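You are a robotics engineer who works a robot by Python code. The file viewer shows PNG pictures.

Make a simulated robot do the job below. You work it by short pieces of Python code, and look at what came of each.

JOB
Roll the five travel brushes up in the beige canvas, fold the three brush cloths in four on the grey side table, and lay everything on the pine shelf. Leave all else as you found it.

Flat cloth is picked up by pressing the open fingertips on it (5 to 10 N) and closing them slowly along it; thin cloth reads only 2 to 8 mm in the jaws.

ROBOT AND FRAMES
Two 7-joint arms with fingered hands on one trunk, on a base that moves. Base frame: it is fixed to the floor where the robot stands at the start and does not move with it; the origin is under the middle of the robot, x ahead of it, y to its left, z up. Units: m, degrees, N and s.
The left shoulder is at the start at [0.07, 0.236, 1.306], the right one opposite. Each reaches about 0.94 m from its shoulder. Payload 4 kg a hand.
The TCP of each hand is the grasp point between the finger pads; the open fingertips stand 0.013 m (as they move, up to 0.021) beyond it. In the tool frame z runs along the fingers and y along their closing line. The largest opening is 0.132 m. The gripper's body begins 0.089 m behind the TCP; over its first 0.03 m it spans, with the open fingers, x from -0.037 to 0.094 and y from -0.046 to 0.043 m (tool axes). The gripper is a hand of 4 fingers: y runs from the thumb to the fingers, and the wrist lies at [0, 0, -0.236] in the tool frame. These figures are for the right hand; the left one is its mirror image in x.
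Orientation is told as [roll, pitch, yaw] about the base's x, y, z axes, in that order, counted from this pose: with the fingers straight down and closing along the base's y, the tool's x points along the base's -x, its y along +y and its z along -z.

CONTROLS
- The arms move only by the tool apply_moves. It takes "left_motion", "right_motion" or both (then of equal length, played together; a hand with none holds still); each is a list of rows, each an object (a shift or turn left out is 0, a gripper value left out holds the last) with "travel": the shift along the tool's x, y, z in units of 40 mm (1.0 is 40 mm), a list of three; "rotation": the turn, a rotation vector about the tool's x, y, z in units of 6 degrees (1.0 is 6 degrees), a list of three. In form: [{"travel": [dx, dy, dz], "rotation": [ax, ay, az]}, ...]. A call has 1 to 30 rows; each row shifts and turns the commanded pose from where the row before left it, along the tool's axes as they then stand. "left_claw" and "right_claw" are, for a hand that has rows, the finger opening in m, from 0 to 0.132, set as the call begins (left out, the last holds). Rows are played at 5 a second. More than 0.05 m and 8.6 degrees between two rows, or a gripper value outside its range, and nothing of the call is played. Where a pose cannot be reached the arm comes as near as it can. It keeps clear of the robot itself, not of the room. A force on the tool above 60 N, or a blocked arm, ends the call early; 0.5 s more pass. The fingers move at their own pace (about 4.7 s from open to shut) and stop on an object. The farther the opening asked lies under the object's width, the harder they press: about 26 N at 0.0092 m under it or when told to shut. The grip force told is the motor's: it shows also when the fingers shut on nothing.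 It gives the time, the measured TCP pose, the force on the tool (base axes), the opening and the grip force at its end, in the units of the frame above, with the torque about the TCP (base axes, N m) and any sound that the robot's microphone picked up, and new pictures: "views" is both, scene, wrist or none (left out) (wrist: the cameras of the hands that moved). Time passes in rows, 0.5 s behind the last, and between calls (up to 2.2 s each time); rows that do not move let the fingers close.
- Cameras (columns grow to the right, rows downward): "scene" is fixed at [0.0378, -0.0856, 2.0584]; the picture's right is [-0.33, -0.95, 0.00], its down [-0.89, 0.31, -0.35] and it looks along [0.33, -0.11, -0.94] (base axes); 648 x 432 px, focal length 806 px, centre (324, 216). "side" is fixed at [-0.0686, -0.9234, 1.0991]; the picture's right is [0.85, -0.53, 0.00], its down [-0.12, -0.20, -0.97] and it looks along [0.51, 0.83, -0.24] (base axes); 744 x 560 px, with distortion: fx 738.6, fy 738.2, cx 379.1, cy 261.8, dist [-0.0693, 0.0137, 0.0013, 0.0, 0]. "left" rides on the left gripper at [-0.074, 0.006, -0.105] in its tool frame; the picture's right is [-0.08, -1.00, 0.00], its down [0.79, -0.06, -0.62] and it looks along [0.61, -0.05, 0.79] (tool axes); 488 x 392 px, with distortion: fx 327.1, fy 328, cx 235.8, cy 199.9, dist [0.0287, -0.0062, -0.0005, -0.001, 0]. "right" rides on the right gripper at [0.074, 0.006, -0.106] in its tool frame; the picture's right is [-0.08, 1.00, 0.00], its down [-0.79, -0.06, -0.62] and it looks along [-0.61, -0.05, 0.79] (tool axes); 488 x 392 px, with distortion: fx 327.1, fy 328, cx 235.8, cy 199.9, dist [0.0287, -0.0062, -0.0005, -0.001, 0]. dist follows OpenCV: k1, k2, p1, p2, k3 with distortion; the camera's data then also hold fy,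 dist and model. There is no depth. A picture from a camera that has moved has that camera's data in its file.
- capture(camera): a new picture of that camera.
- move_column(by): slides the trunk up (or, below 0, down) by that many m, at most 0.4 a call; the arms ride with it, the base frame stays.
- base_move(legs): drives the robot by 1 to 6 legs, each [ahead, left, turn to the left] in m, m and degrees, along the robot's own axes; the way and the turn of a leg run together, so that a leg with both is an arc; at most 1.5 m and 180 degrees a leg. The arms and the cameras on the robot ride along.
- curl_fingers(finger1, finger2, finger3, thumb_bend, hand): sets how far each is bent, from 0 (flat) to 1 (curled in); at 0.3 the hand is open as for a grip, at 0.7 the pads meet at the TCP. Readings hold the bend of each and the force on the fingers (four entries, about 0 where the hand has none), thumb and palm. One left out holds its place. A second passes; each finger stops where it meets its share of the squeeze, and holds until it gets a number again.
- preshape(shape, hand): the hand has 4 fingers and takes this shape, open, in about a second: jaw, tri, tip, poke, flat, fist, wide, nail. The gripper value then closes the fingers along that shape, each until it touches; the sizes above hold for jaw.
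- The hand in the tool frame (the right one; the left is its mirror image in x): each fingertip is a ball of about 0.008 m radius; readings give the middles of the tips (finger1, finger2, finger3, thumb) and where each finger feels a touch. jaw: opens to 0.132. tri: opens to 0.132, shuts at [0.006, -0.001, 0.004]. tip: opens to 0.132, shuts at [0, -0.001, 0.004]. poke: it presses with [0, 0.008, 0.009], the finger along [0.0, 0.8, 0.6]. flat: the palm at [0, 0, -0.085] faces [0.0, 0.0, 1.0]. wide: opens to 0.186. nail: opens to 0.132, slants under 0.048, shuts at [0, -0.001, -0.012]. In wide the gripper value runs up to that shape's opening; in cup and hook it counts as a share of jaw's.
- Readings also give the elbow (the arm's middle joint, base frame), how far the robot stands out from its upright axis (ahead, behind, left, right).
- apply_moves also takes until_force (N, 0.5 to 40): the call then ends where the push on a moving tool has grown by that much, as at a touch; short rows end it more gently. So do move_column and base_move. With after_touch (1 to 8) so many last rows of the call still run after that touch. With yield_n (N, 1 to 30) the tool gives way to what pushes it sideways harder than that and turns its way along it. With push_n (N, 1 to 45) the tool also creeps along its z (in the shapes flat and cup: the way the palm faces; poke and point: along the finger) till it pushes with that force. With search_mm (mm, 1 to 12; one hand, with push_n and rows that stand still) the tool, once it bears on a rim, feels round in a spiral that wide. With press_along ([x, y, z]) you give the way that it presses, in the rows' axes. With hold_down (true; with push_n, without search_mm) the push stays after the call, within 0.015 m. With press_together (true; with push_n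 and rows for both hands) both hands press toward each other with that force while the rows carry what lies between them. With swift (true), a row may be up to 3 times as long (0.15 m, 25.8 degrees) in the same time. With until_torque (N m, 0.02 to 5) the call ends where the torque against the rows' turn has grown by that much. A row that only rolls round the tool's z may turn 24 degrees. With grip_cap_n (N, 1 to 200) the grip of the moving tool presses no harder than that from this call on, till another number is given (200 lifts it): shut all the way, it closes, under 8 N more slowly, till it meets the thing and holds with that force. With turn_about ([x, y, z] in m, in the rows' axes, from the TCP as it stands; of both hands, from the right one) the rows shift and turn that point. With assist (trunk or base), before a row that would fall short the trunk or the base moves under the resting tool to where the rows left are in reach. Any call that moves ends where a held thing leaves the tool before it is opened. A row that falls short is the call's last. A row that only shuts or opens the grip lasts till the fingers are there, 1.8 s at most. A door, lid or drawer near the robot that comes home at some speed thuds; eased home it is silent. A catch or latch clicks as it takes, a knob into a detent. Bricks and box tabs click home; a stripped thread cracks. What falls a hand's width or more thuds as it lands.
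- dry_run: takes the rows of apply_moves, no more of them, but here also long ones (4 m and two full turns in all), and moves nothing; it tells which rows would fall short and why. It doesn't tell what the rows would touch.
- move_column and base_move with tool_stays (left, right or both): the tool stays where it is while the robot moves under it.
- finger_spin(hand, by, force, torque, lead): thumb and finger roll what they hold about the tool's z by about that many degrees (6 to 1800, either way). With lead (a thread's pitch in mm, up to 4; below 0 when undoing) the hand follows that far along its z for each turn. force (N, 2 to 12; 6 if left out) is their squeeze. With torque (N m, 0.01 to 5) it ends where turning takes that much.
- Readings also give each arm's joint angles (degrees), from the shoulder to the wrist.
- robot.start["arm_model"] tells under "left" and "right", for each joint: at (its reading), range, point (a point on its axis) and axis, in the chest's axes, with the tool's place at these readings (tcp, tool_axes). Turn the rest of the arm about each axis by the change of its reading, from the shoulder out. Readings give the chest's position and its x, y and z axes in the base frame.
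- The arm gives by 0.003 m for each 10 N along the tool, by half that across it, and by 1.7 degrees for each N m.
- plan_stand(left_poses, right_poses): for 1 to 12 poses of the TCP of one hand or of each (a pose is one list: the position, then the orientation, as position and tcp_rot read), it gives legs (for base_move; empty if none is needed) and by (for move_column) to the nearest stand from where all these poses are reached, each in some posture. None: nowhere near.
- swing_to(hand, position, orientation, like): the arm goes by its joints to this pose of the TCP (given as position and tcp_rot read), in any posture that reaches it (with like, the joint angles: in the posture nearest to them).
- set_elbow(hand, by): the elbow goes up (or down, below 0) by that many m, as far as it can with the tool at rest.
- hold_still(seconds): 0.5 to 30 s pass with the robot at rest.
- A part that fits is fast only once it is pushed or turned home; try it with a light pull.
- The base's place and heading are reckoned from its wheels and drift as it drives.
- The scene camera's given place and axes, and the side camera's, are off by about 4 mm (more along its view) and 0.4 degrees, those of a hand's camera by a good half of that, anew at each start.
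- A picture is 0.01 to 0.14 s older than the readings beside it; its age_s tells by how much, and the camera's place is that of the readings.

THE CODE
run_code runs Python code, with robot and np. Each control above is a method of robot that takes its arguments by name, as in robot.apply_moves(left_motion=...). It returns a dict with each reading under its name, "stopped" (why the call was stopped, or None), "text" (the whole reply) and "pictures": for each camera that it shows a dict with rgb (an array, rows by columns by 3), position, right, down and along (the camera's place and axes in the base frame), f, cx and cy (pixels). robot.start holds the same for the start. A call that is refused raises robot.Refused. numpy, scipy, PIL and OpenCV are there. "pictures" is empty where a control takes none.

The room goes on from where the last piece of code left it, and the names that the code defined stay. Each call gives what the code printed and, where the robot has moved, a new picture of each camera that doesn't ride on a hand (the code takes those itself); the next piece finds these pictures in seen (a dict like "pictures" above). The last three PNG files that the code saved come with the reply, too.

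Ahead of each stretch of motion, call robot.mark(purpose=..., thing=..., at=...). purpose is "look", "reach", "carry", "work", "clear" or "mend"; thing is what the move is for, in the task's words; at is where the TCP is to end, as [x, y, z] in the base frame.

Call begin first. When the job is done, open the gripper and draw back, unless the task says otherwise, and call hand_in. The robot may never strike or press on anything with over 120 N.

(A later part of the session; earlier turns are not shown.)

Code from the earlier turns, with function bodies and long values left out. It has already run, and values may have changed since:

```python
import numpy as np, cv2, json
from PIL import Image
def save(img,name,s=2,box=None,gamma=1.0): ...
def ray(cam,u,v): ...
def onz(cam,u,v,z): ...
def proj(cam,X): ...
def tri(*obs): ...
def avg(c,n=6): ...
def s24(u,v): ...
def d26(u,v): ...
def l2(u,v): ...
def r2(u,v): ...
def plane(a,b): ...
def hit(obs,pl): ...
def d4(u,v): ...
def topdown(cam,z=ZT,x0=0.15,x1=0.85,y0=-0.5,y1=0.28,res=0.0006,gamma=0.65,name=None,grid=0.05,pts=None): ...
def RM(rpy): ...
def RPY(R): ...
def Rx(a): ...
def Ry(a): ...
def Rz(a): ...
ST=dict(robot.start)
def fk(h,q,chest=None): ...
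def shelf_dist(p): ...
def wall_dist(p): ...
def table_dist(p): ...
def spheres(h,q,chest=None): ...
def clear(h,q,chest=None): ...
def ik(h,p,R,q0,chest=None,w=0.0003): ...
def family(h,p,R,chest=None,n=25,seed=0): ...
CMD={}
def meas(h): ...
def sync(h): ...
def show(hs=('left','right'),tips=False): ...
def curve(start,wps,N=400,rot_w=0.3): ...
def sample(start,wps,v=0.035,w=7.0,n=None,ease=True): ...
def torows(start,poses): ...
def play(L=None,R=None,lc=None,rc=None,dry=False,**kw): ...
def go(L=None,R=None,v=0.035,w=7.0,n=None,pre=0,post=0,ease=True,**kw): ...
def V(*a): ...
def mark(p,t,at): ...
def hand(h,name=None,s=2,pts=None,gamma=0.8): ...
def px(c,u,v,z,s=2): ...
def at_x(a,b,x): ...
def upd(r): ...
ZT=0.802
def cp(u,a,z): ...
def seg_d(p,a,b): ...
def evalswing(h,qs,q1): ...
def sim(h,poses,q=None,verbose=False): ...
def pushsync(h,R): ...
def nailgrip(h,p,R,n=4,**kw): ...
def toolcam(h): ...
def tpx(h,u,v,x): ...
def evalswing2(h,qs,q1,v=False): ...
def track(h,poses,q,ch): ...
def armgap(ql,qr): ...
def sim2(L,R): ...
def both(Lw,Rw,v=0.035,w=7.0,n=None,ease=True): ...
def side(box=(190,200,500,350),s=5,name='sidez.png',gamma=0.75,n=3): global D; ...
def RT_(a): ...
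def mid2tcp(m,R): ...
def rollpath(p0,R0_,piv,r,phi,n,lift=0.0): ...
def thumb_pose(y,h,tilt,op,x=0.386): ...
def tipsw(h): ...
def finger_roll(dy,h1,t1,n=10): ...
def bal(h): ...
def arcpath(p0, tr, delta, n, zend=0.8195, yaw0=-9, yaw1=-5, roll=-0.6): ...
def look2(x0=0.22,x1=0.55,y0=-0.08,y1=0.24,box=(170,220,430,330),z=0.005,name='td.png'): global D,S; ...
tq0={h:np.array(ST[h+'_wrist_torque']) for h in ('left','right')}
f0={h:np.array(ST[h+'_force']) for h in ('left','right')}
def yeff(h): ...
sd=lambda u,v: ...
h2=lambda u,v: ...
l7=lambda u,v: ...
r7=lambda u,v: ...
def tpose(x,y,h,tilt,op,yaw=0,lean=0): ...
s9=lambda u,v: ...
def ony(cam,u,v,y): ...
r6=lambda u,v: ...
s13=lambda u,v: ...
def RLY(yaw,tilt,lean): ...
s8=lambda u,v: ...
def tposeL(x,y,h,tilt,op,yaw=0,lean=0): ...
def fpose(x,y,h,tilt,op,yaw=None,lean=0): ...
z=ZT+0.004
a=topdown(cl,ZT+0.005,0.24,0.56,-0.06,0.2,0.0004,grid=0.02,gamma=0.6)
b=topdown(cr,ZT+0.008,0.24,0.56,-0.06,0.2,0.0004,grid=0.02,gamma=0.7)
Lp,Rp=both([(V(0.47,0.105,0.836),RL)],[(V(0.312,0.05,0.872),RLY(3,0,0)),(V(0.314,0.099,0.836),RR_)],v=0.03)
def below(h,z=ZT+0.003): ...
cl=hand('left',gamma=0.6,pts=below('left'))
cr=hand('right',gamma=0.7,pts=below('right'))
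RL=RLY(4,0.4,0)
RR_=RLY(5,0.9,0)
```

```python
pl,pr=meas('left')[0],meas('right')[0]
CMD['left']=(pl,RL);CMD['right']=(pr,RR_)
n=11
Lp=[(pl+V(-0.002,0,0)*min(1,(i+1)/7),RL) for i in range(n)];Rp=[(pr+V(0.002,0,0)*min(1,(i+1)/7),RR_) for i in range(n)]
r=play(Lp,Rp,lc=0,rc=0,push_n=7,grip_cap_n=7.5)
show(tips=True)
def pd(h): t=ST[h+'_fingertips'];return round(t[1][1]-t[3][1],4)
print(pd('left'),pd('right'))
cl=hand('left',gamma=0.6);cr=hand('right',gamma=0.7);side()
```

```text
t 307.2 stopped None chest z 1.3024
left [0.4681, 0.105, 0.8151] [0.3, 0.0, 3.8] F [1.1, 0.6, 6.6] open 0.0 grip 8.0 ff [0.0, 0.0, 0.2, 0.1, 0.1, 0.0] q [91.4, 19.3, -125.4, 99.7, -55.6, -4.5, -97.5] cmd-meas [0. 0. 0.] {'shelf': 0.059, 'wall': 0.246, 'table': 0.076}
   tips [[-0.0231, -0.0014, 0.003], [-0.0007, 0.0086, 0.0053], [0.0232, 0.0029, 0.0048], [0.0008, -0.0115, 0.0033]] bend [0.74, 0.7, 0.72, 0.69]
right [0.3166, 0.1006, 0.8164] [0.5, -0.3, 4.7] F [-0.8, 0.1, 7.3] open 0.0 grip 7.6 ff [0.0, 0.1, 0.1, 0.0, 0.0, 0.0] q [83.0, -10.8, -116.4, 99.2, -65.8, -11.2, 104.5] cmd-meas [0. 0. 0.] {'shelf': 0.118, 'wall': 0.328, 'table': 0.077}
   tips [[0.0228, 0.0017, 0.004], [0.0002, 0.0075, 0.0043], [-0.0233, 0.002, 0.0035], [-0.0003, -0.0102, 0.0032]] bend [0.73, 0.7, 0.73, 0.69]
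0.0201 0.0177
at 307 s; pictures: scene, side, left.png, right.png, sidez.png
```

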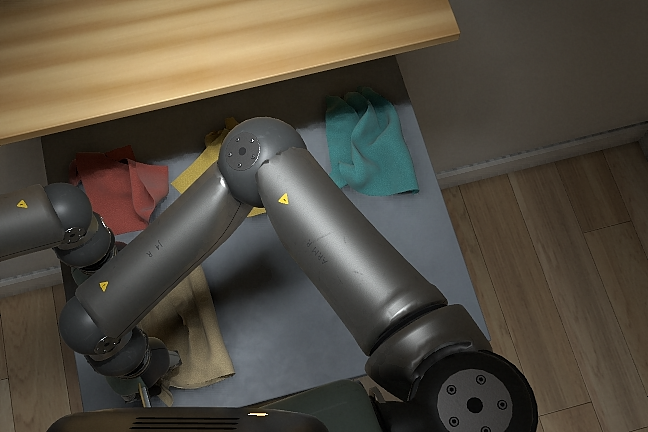

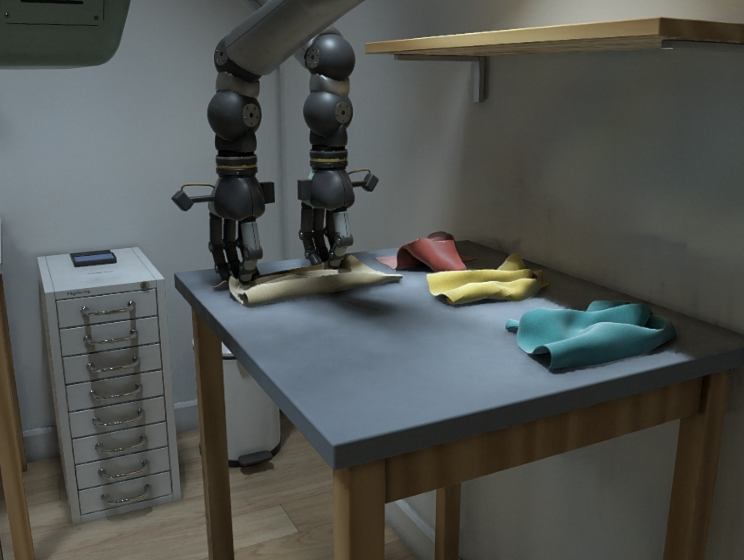

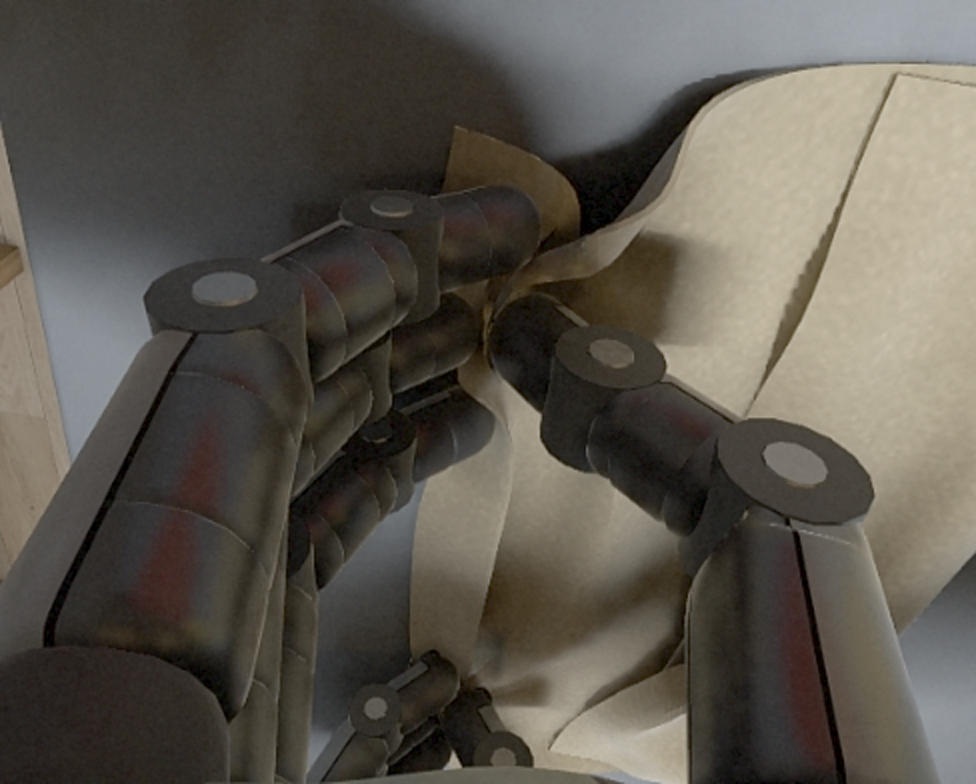

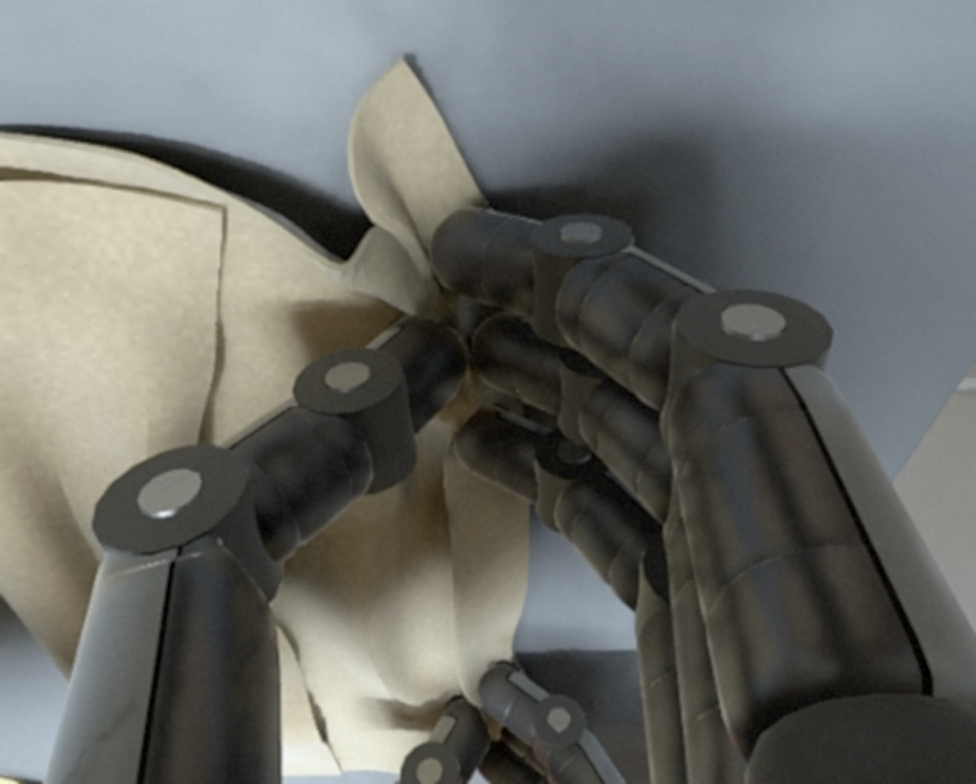

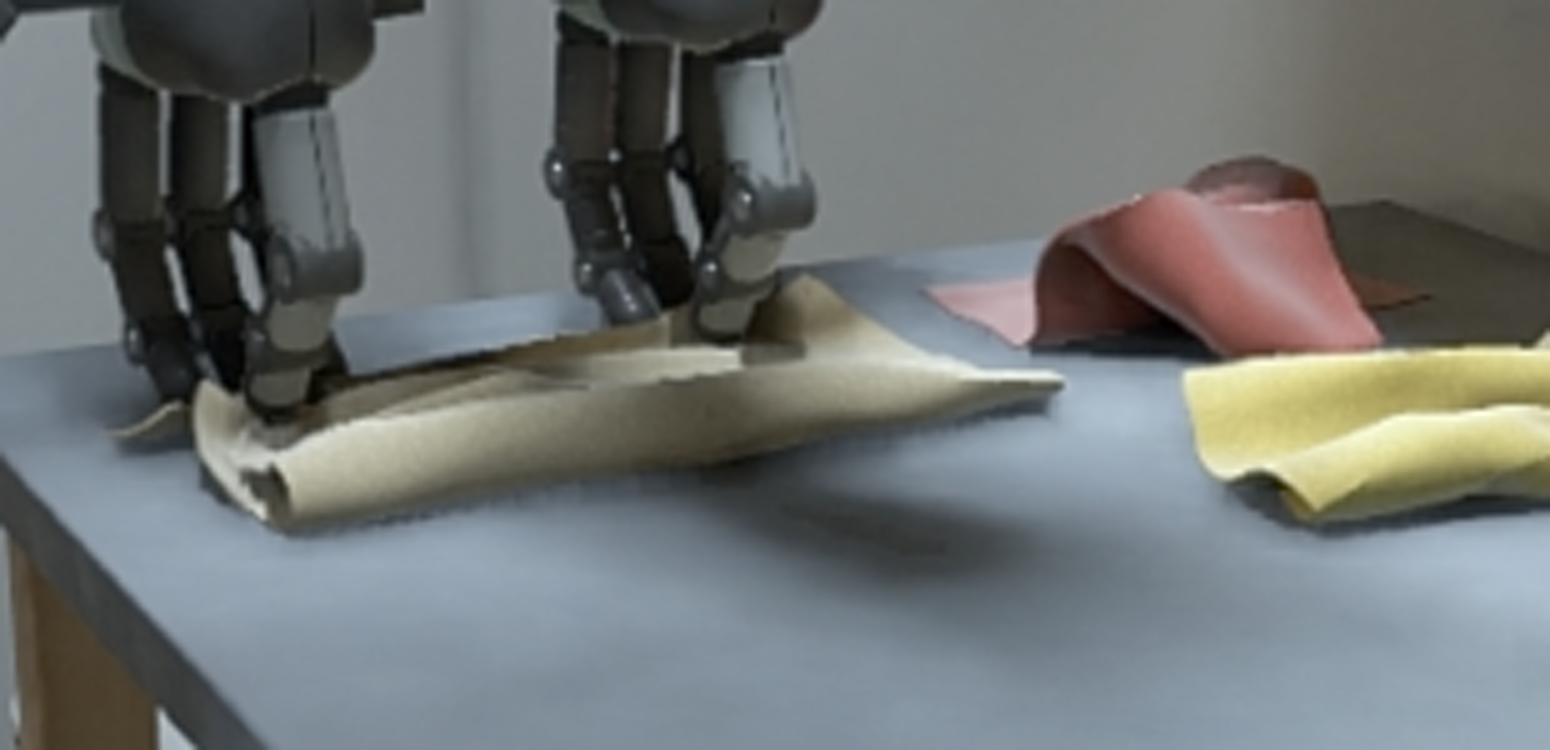

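```python
pl,pr=meas('left')[0],meas('right')[0]
def wrap_pose(h,y,hh,tilt,yaw,x):
    R=RLY(yaw,tilt,0);return (V(x,y,ZT+hh)-R@V(0,-0.001,0.004),R)
Lp=[];Rp=[];n=10
for i in range(1,n+1):
    t=i/n;t=0.6*t*t*(3-2*t)+0.4*t
    ph=np.radians(6+84*t);rho=0.076+0.010*t*t;yc=0.028-0.008*t
    y=yc+rho*np.cos(ph);hh=0.003+rho*np.sin(ph)
    Lp.append(wrap_pose('left',y+0.001,hh,0.4+6*t,4-3*t,pl[0]+0.005*t))
    Rp.append(wrap_pose('right',y-0.003+0.006*t,hh+0.001,0.9+6*t,5-4*t,pr[0]+0.0065*t))
print(Lp[0][0],Rp[0][0],Lp[-1][0],Rp[-1][0]);sim2(Lp,Rp)
mark('work','wrap the canvas over the brushes',Lp[-1][0])
r=play(Lp,Rp,grip_cap_n=9)
show();print(pd('left'),pd('right'))
cl=hand('left',gamma=0.6);cr=hand('right',gamma=0.7);side()
```

```text
[0.46831647 0.10424713 0.82320669] [0.31688798 0.10055188 0.82421536] [0.47308932 0.02161192 0.89507743] [0.32308994 0.02357632 0.89608262]
gap 0.026 shelf 0.05 table 0.083 err 0.0 [  98.    4. -119.   94.  -67.    6.  -90.] [  91.    9. -110.  122.  -66.  -11.  109.]
t 309.8 stopped None chest z 1.2974
left [0.4722, 0.0203, 0.8902] [6.6, -0.1, 1.3] F [-0.7, 0.4, -0.9] open 0.0 grip 9.3 ff [0.0, 0.0, 0.0, 0.0, 0.1, 0.0] q [98.0, 4.0, -118.0, 94.9, -68.7, 5.6, -89.1] cmd-meas [0.9 1.3 4.9] {'shelf': 0.055, 'wall': 0.235, 'table': 0.151}
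right [0.3243, 0.0208, 0.8922] [6.6, 0.1, 1.1] F [-0.1, 0.4, -0.4] open 0.0 grip 8.8 ff [0.0, 0.0, 0.1, 0.1, 0.0, 0.0] q [91.5, 9.5, -110.4, 122.6, -65.8, -11.7, 109.1] cmd-meas [-1.2  2.8  3.9] {'shelf': 0.126, 'wall': 0.302, 'table': 0.153}
0.0179 0.0177
at 310 s; pictures: scene, side, left.png, right.png, sidez.png
```

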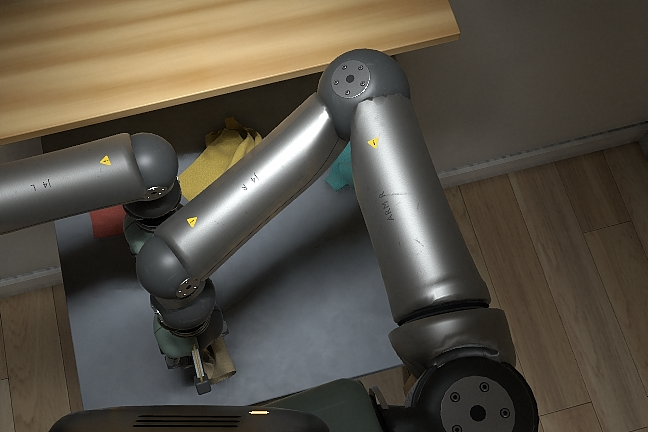

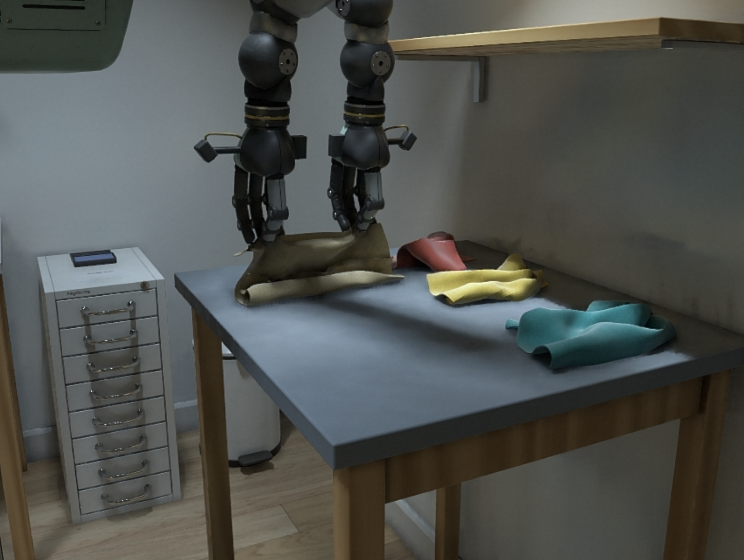

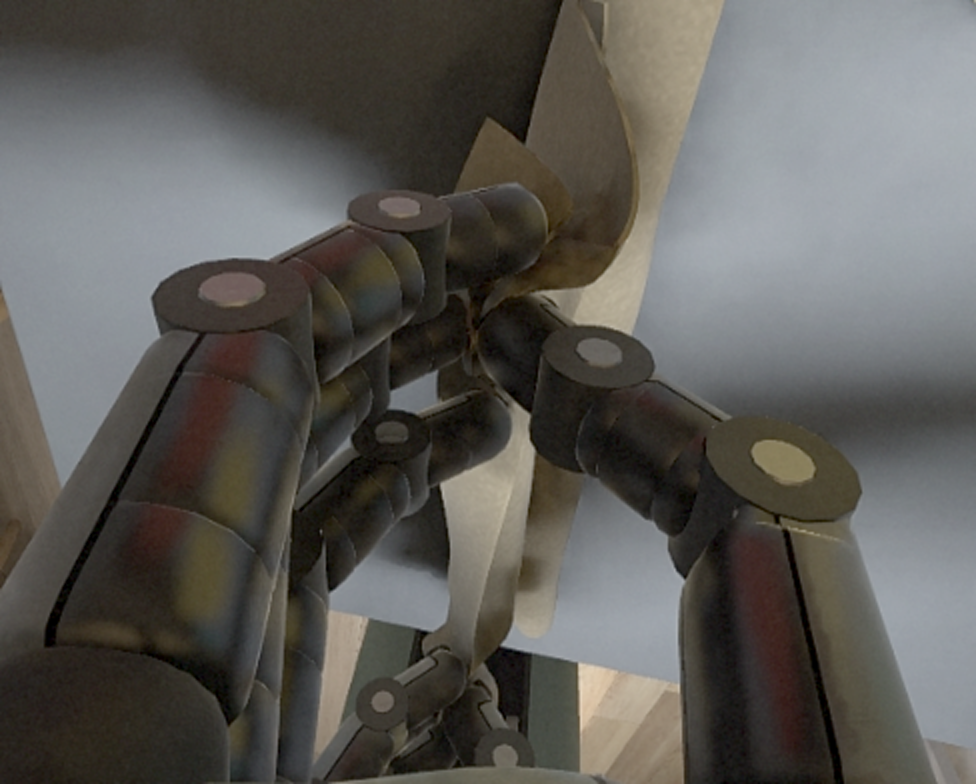

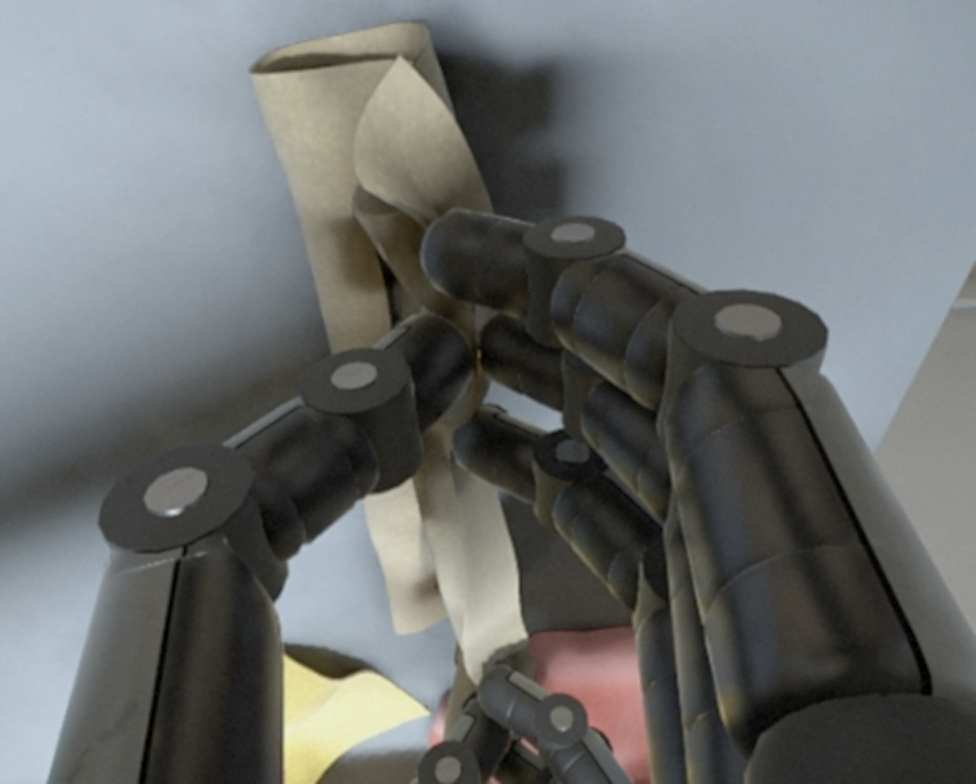

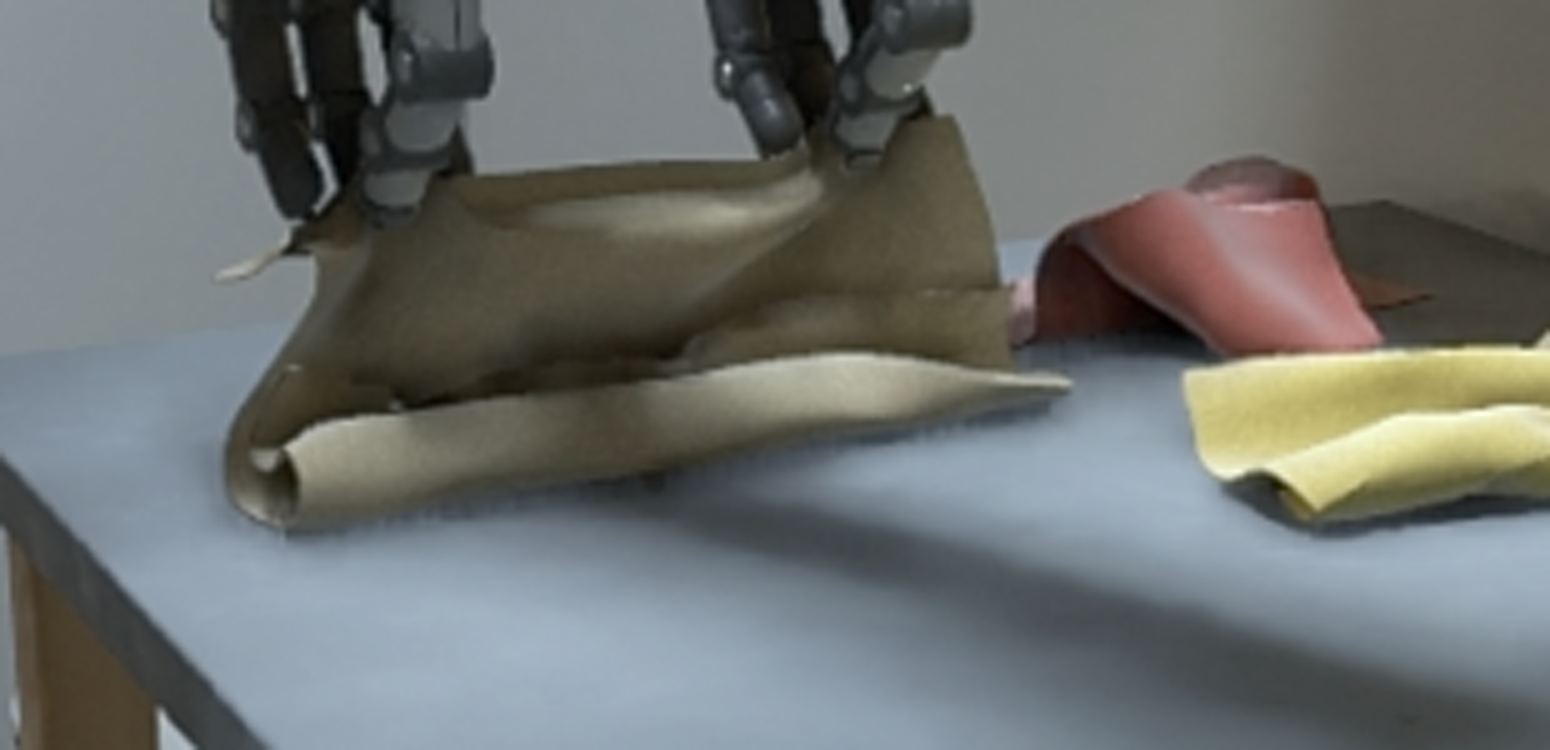

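```python
pl,pr=CMD['left'][0],CMD['right'][0]
d=V(0,-0.014,0.014)
r=go(L=[(pl+d+V(0,0,0.002),CMD['left'][1])],R=[(pr+d+V(-0.002,0,0),CMD['right'][1])],n=4)
show();print(pd('left'),pd('right'))
cl=hand('left',gamma=0.6);cr=hand('right',gamma=0.7);side(gamma=0.6)
```

```text
t 311.2 stopped None chest z 1.2976
left [0.4727, 0.006, 0.9064] [6.6, -0.1, 1.3] F [-1.2, 0.5, -0.9] open 0.0 grip 8.5 ff [0.1, 0.0, 0.0, 0.0, 0.0, 0.0] q [99.3, 2.4, -116.4, 94.0, -70.1, 7.4, -88.4] cmd-meas [0.4 1.6 4.7] {'shelf': 0.053, 'wall': 0.233, 'table': 0.167}
right [0.3222, 0.0069, 0.9065] [6.7, 0.2, 1.1] F [0.7, 0.5, -0.4] open 0.0 grip 8.7 ff [0.0, 0.0, 0.0, 0.0, 0.0, 0.1] q [93.1, 12.1, -109.4, 125.9, -66.6, -10.8, 110.0] cmd-meas [-1.1  2.7  3.6] {'shelf': 0.133, 'wall': 0.303, 'table': 0.167}
0.0179 0.0177
at 312 s; pictures: scene, side, left.png, right.png, sidez.png
```

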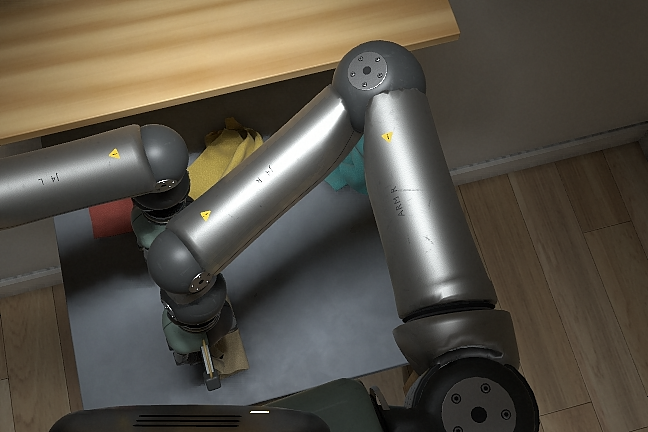

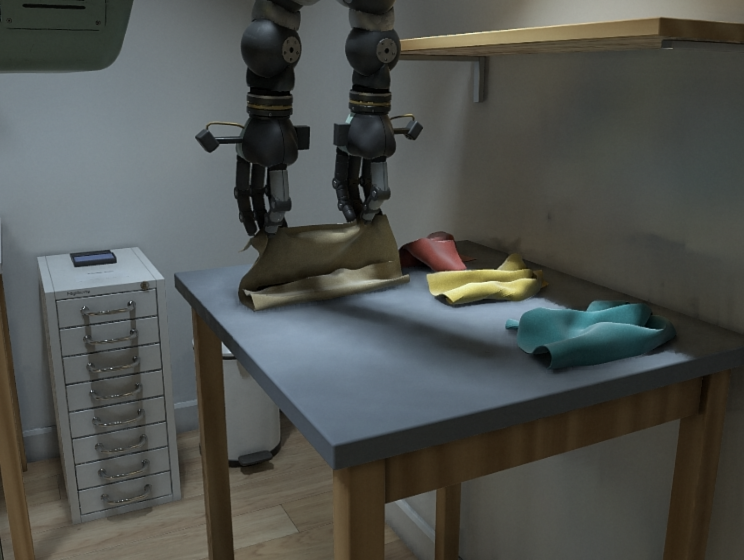

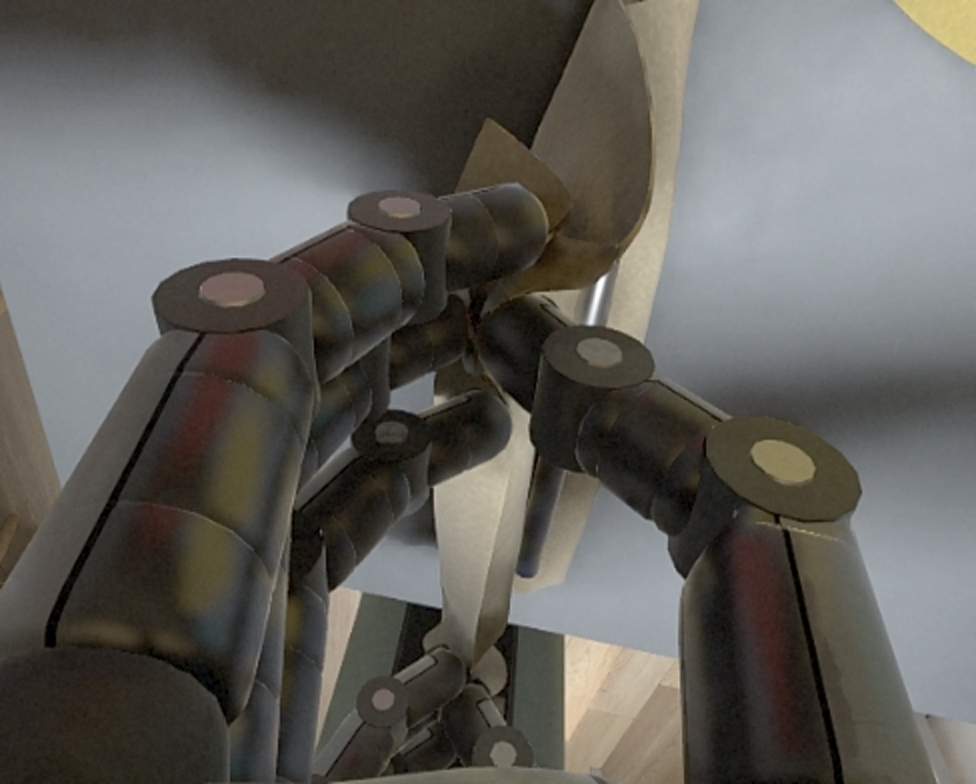

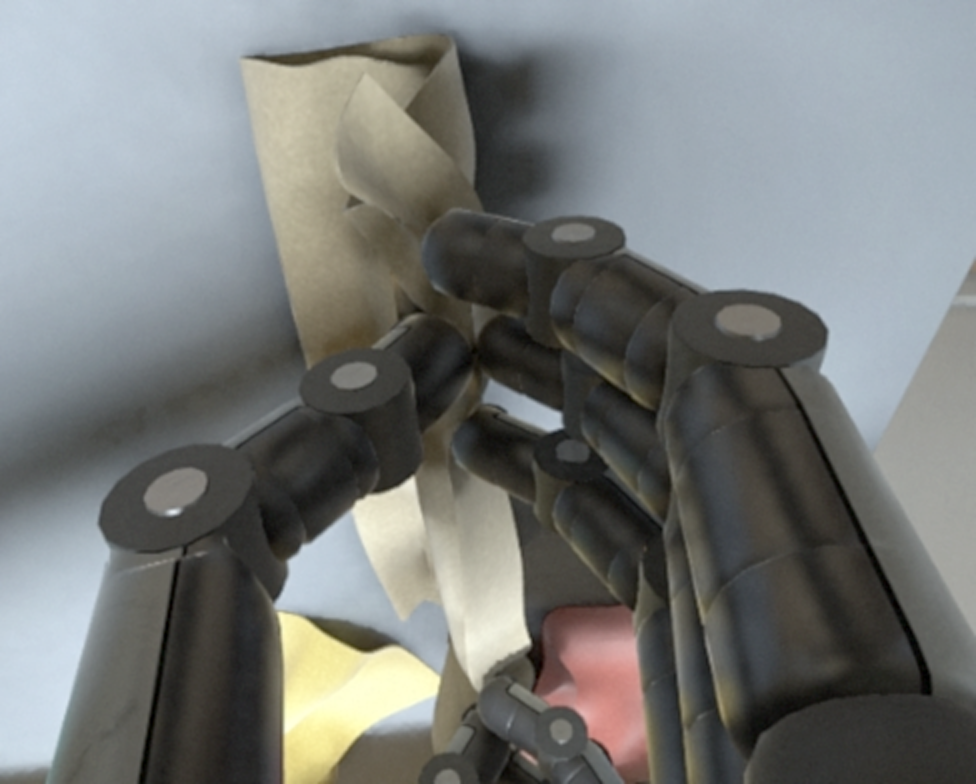

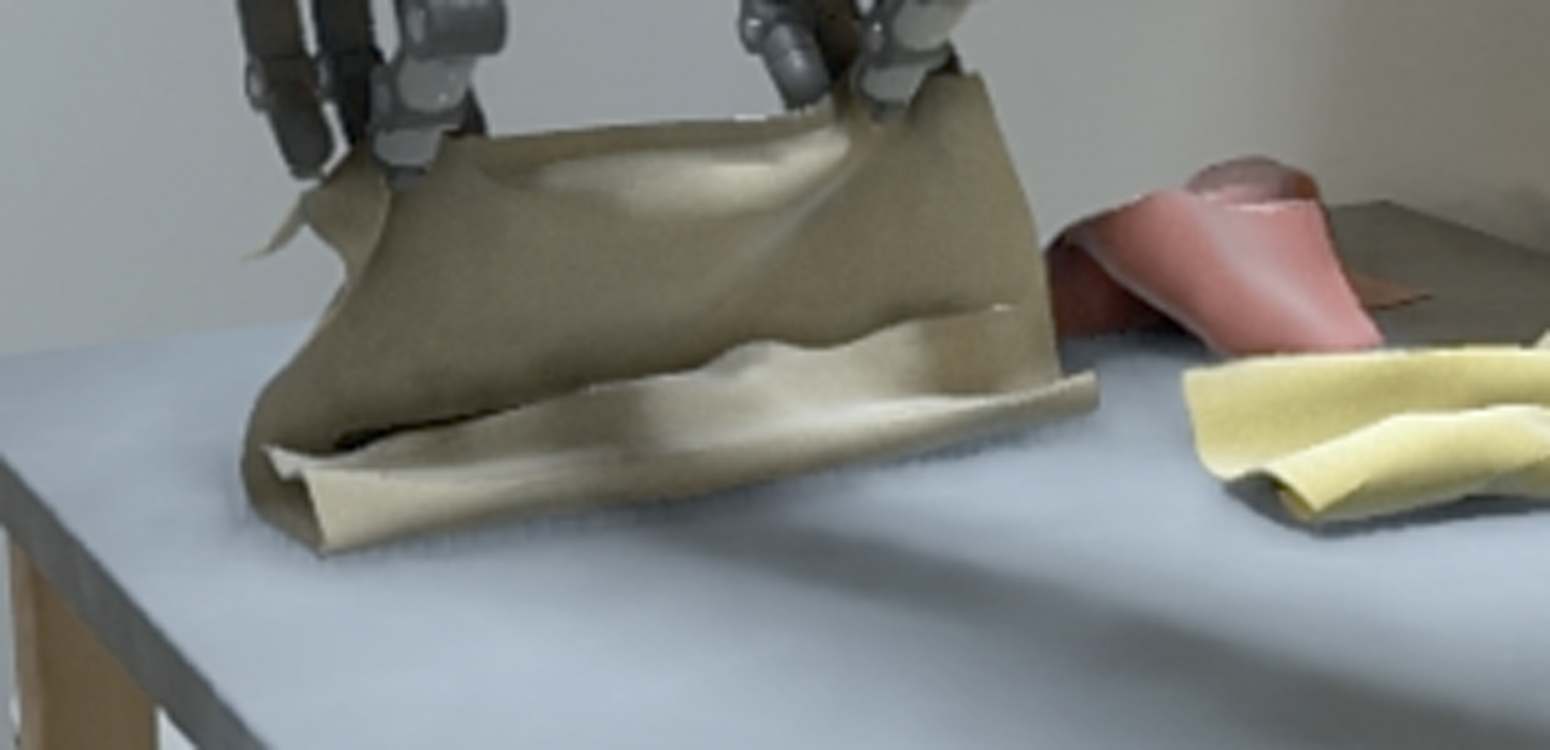

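```python
cl=avg('left',4);cr=avg('right',4);D=avg('side',8)
print(tri((cl,*h2(527,575)),(D,257.5,288.6)))
for zz in (0.008,0.015,0.025,0.035):
    print(zz,'end',px(cl,527,575,ZT+zz),'ferr',px(cl,598,295,ZT+zz),'back',px(cl,648,335,ZT+zz),px(cl,565,583,ZT+zz))
print(cl['position'],cr['position'])
save(cl['rgb'],'lz.png',5,box=(220,80,380,320),gamma=0.55)
save(cr['rgb'],'rz.png',4,box=(100,0,290,320),gamma=0.7)
save(D['rgb'],'sidez.png',9,box=(230,235,415,320),gamma=0.55)
```

```text
(array([ 0.2997, -0.0245,  0.825 ]), [0.0056, 0.0056])
0.008 end [ 0.2887 -0.0286  0.81  ] ferr [ 0.4419 -0.0296  0.81  ] back [ 0.4294 -0.0499  0.81  ] [ 0.2873 -0.0474  0.81  ]
0.015 end [ 0.2977 -0.0276  0.817 ] ferr [ 0.4455 -0.0285  0.817 ] back [ 0.4334 -0.0482  0.817 ] [ 0.2963 -0.0457  0.817 ]
0.025 end [ 0.3104 -0.0261  0.827 ] ferr [ 0.4507 -0.027   0.827 ] back [ 0.4392 -0.0457  0.827 ] [ 0.3091 -0.0433  0.827 ]
0.035 end [ 0.3231 -0.0247  0.837 ] ferr [ 0.4559 -0.0255  0.837 ] back [ 0.445  -0.0431  0.837 ] [ 0.3219 -0.0409  0.837 ]
[5.4630e-01 9.0000e-04 1.0121e+00] [ 2.4770e-01 -1.0000e-03  1.0124e+00]
at 312 s; pictures: lz.png, rz.png, sidez.png
```

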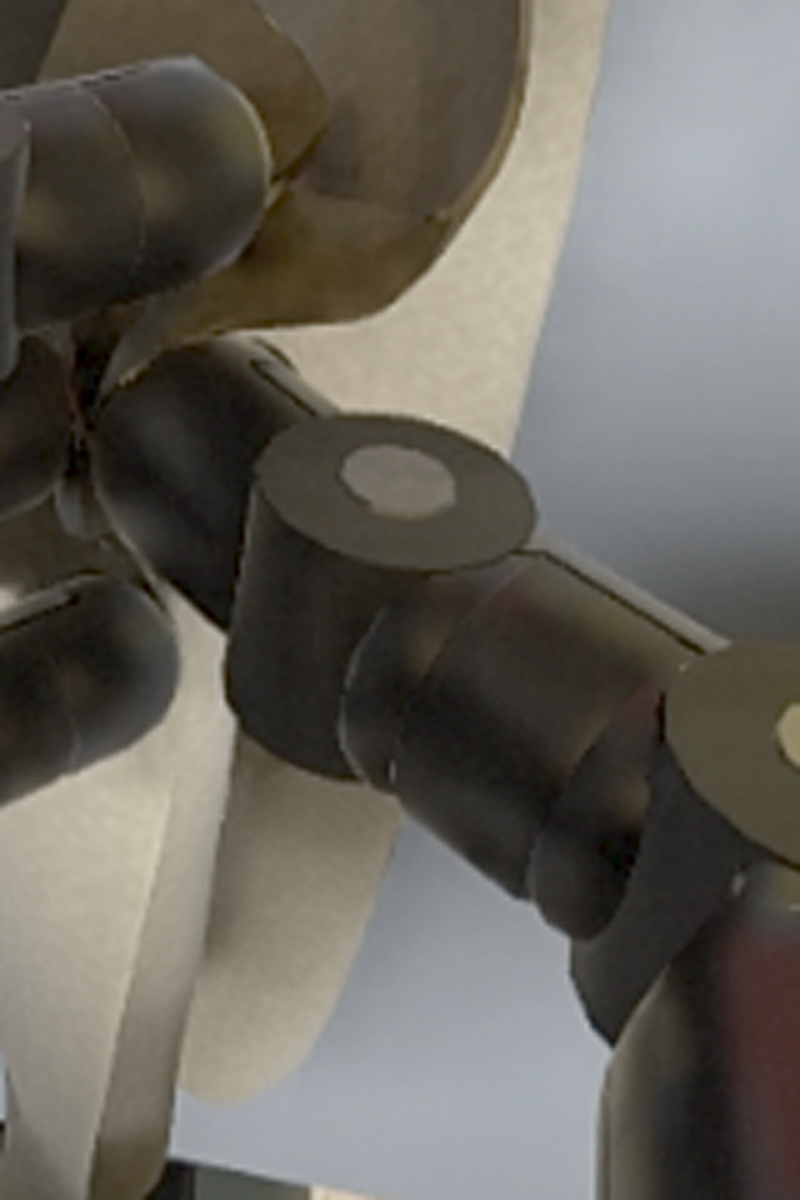

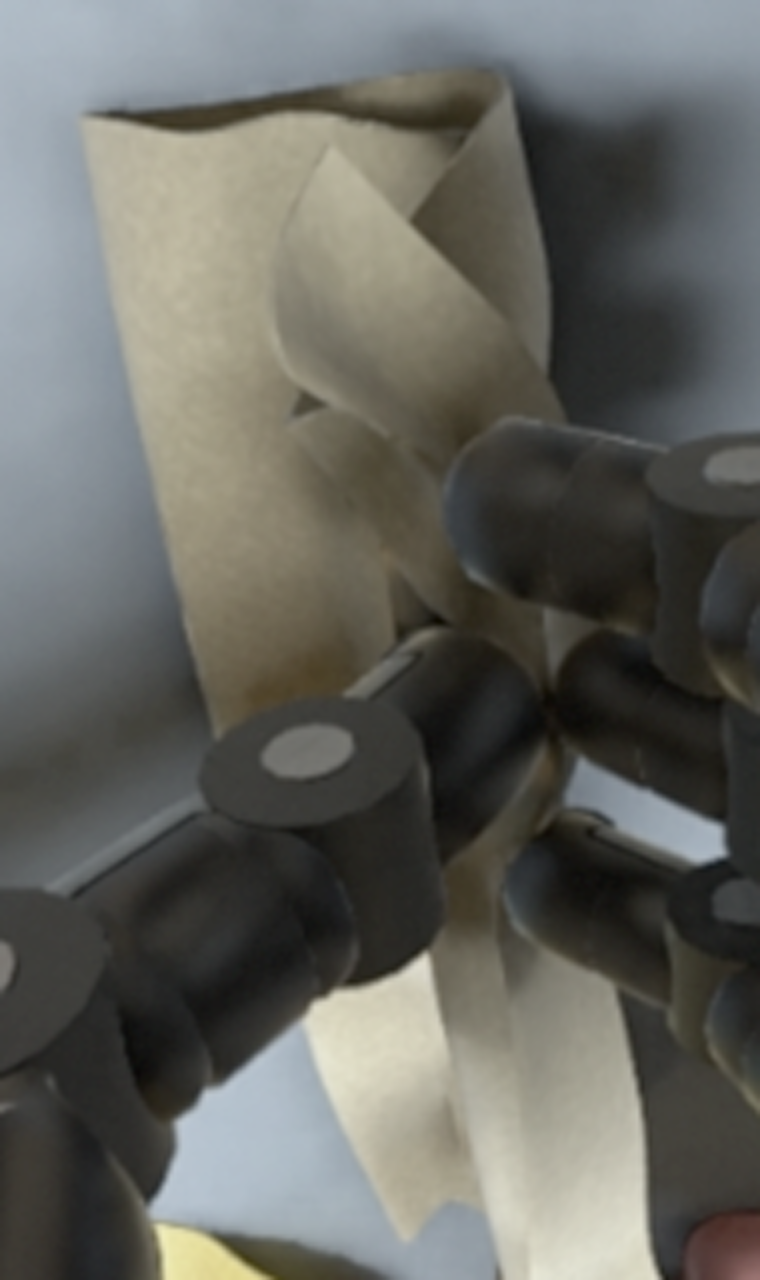

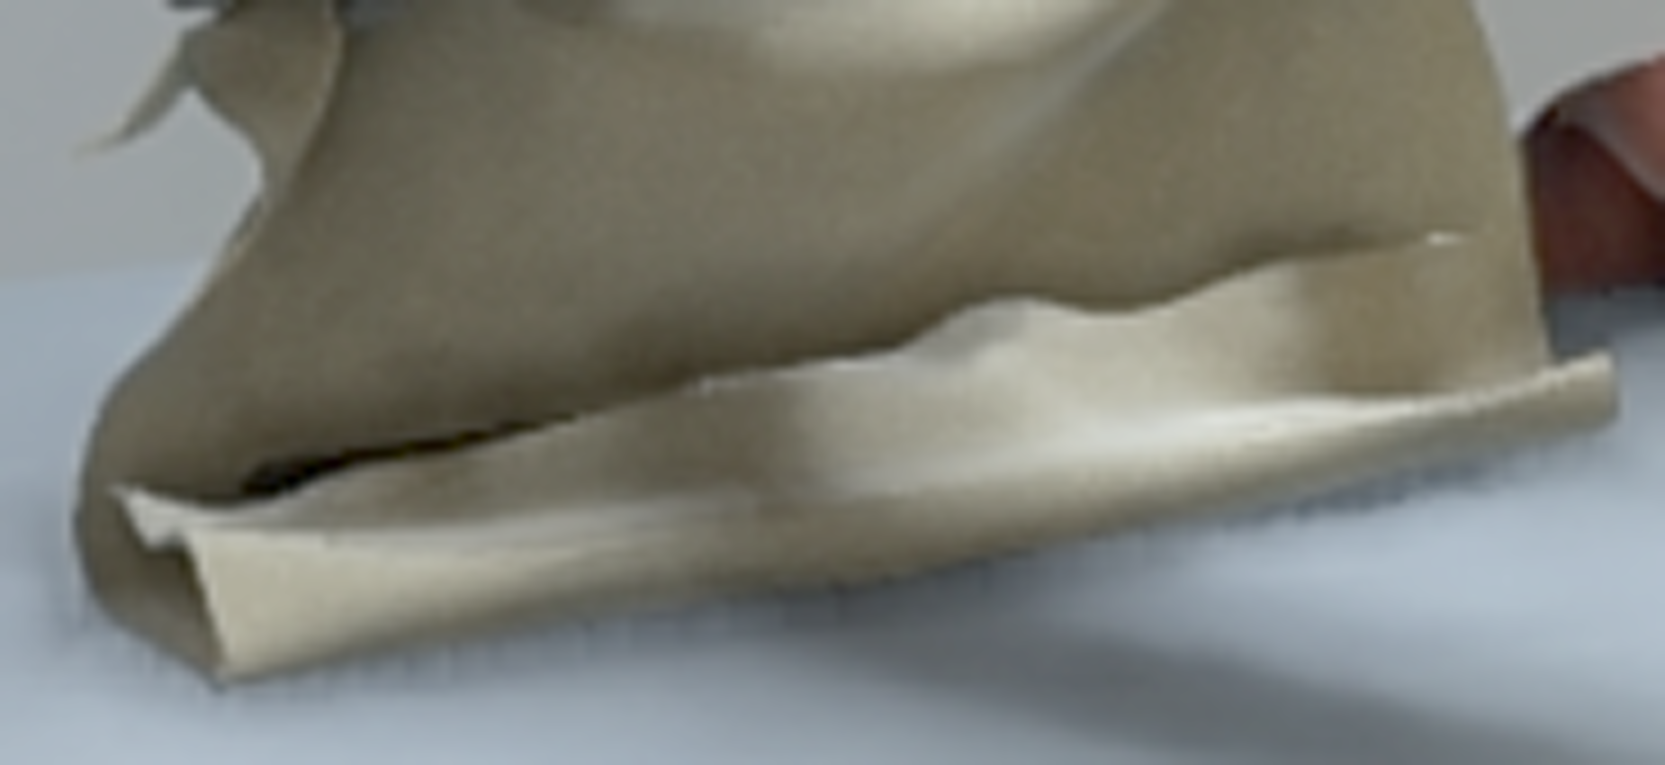

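```python
sync('left');sync('right')
pl,pr=meas('left')[0],meas('right')[0]
ys=[0.000,-0.012,-0.026,-0.040,-0.052,-0.062,-0.070,-0.075,-0.078,-0.078]
hs=[0.100,0.098,0.093,0.085,0.075,0.063,0.050,0.038,0.027,0.021]
Lp=[];Rp=[]
for i,(y,hh) in enumerate(zip(ys,hs)):
    t=(i+1)/10
    Lp.append(wrap_pose('left',y,hh+0.001,6.6+16*t,1,pl[0]))
    Rp.append(wrap_pose('right',y+0.002,hh+0.001,6.6+24*t,1,pr[0]-0.002*t))
print(Lp[0][0]-pl,Rp[0][0]-pr);sim2(Lp,Rp)
r=play(Lp,Rp,dry=True)
```

```text
[-8.44061218e-06 -5.51643765e-03  6.94642379e-04] [-0.00020744 -0.00447365  0.000601  ]
gap 0.014 shelf 0.046 table 0.074 err 0.209 [  82.  -21. -117.   57.  -82.    3.  -99.] [  76.   51. -119.  127.  -32.  -17.   57.]
left hand would fall short: row 8, 9, 10 (row 8: joint 2, 5 at its end (1 is at the shoulder); short by 0.006 m and 1.0 degrees; no clear posture reaches the last pose from here; it does with the base 0.0 m ahead and -0.1 to the left; it does with the tool turned by [-15.0, 0.0, 0.0] degrees about the base axes; with assist the robot looks for a place from which the rows are in reach)
left fingertips at the last pose, as now bent (base frame): [[0.496, -0.078, 0.824], [0.472, -0.066, 0.824], [0.45, -0.077, 0.824], [0.473, -0.084, 0.821]]
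right fingertips at the last pose, as now bent (base frame): [[0.297, -0.074, 0.824], [0.32, -0.065, 0.825], [0.343, -0.072, 0.824], [0.32, -0.082, 0.819]]
at 312 s; pictures: scene, side
```

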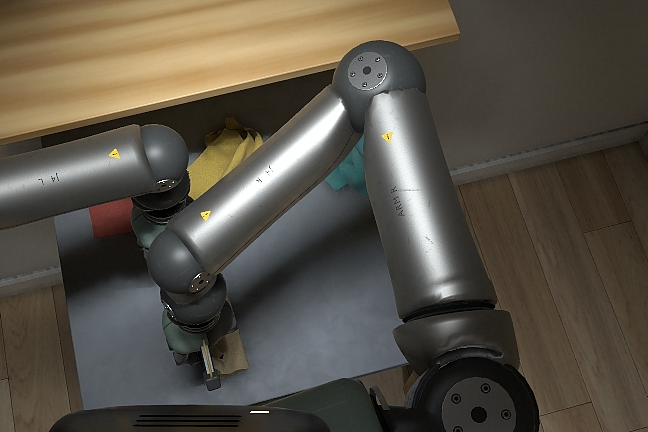

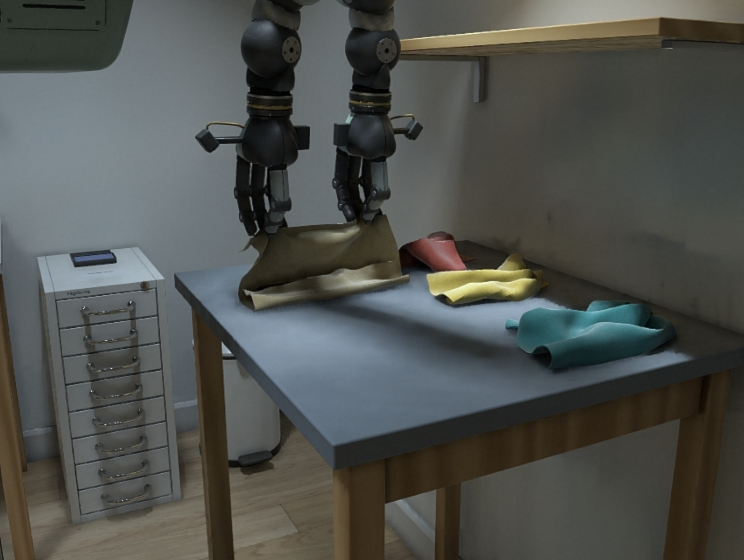

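```python
for tl,tr_ in ((8,8),(8,20),(8,30),(12,25)):
    Lp=[];Rp=[]
    for i,(y,hh) in enumerate(zip(ys,hs)):
        t=(i+1)/10
        Lp.append(wrap_pose('left',y,hh+0.001-0.002*t,6.6+(tl-6.6)*t,1,pl[0]))
        Rp.append(wrap_pose('right',y+0.002,hh+0.001,6.6+(tr_-6.6)*t,1,pr[0]-0.002*t))
    print(tl,tr_);sim2(Lp,Rp);r=play(Lp,Rp,dry=True)
```

```text
8 8
gap 0.015 shelf 0.047 table 0.085 err 0.0 [  89.  -15. -122.   70.  -67.    9.  -92.] [  85.   27. -120.  126.  -58.  -22.   92.]
every row is in reach
left fingertips at the last pose, as now bent (base frame): [[0.496, -0.077, 0.822], [0.472, -0.066, 0.819], [0.45, -0.077, 0.822], [0.473, -0.084, 0.821]]
right fingertips at the last pose, as now bent (base frame): [[0.297, -0.073, 0.823], [0.32, -0.065, 0.822], [0.343, -0.072, 0.823], [0.32, -0.083, 0.822]]
8 20
gap 0.023 shelf 0.047 table 0.082 err 0.0 [  89.  -15. -122.   70.  -67.    9.  -92.] [  81.   41. -119.  128.  -44.  -23.   73.]
every row is in reach
left fingertips at the last pose, as now bent (base frame): [[0.496, -0.077, 0.822], [0.472, -0.066, 0.819], [0.45, -0.077, 0.822], [0.473, -0.084, 0.821]]
right fingertips at the last pose, as now bent (base frame): [[0.297, -0.074, 0.824], [0.32, -0.065, 0.824], [0.343, -0.072, 0.823], [0.32, -0.083, 0.82]]
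8 30
gap 0.027 shelf 0.047 table 0.074 err 0.0 [  89.  -15. -122.   70.  -67.    9.  -92.] [  76.   51. -119.  127.  -33.  -17.   58.]
every row is in reach
left fingertips at the last pose, as now bent (base frame): [[0.496, -0.077, 0.822], [0.472, -0.066, 0.819], [0.45, -0.077, 0.822], [0.473, -0.084, 0.821]]
right fingertips at the last pose, as now bent (base frame): [[0.297, -0.074, 0.824], [0.32, -0.065, 0.825], [0.343, -0.072, 0.823], [0.32, -0.082, 0.819]]
12 25
gap 0.022 shelf 0.047 table 0.078 err 0.0 [  88.  -19. -124.   65.  -70.   12.  -93.] [  79.   46. -119.  128.  -38.  -21.   65.]
every row is in reach
left fingertips at the last pose, as now bent (base frame): [[0.496, -0.078, 0.822], [0.472, -0.066, 0.82], [0.45, -0.077, 0.822], [0.473, -0.084, 0.82]]
right fingertips at the last pose, as now bent (base frame): [[0.297, -0.074, 0.824], [0.32, -0.065, 0.824], [0.343, -0.072, 0.823], [0.32, -0.083, 0.819]]
at 312 s; pictures: scene, side
```

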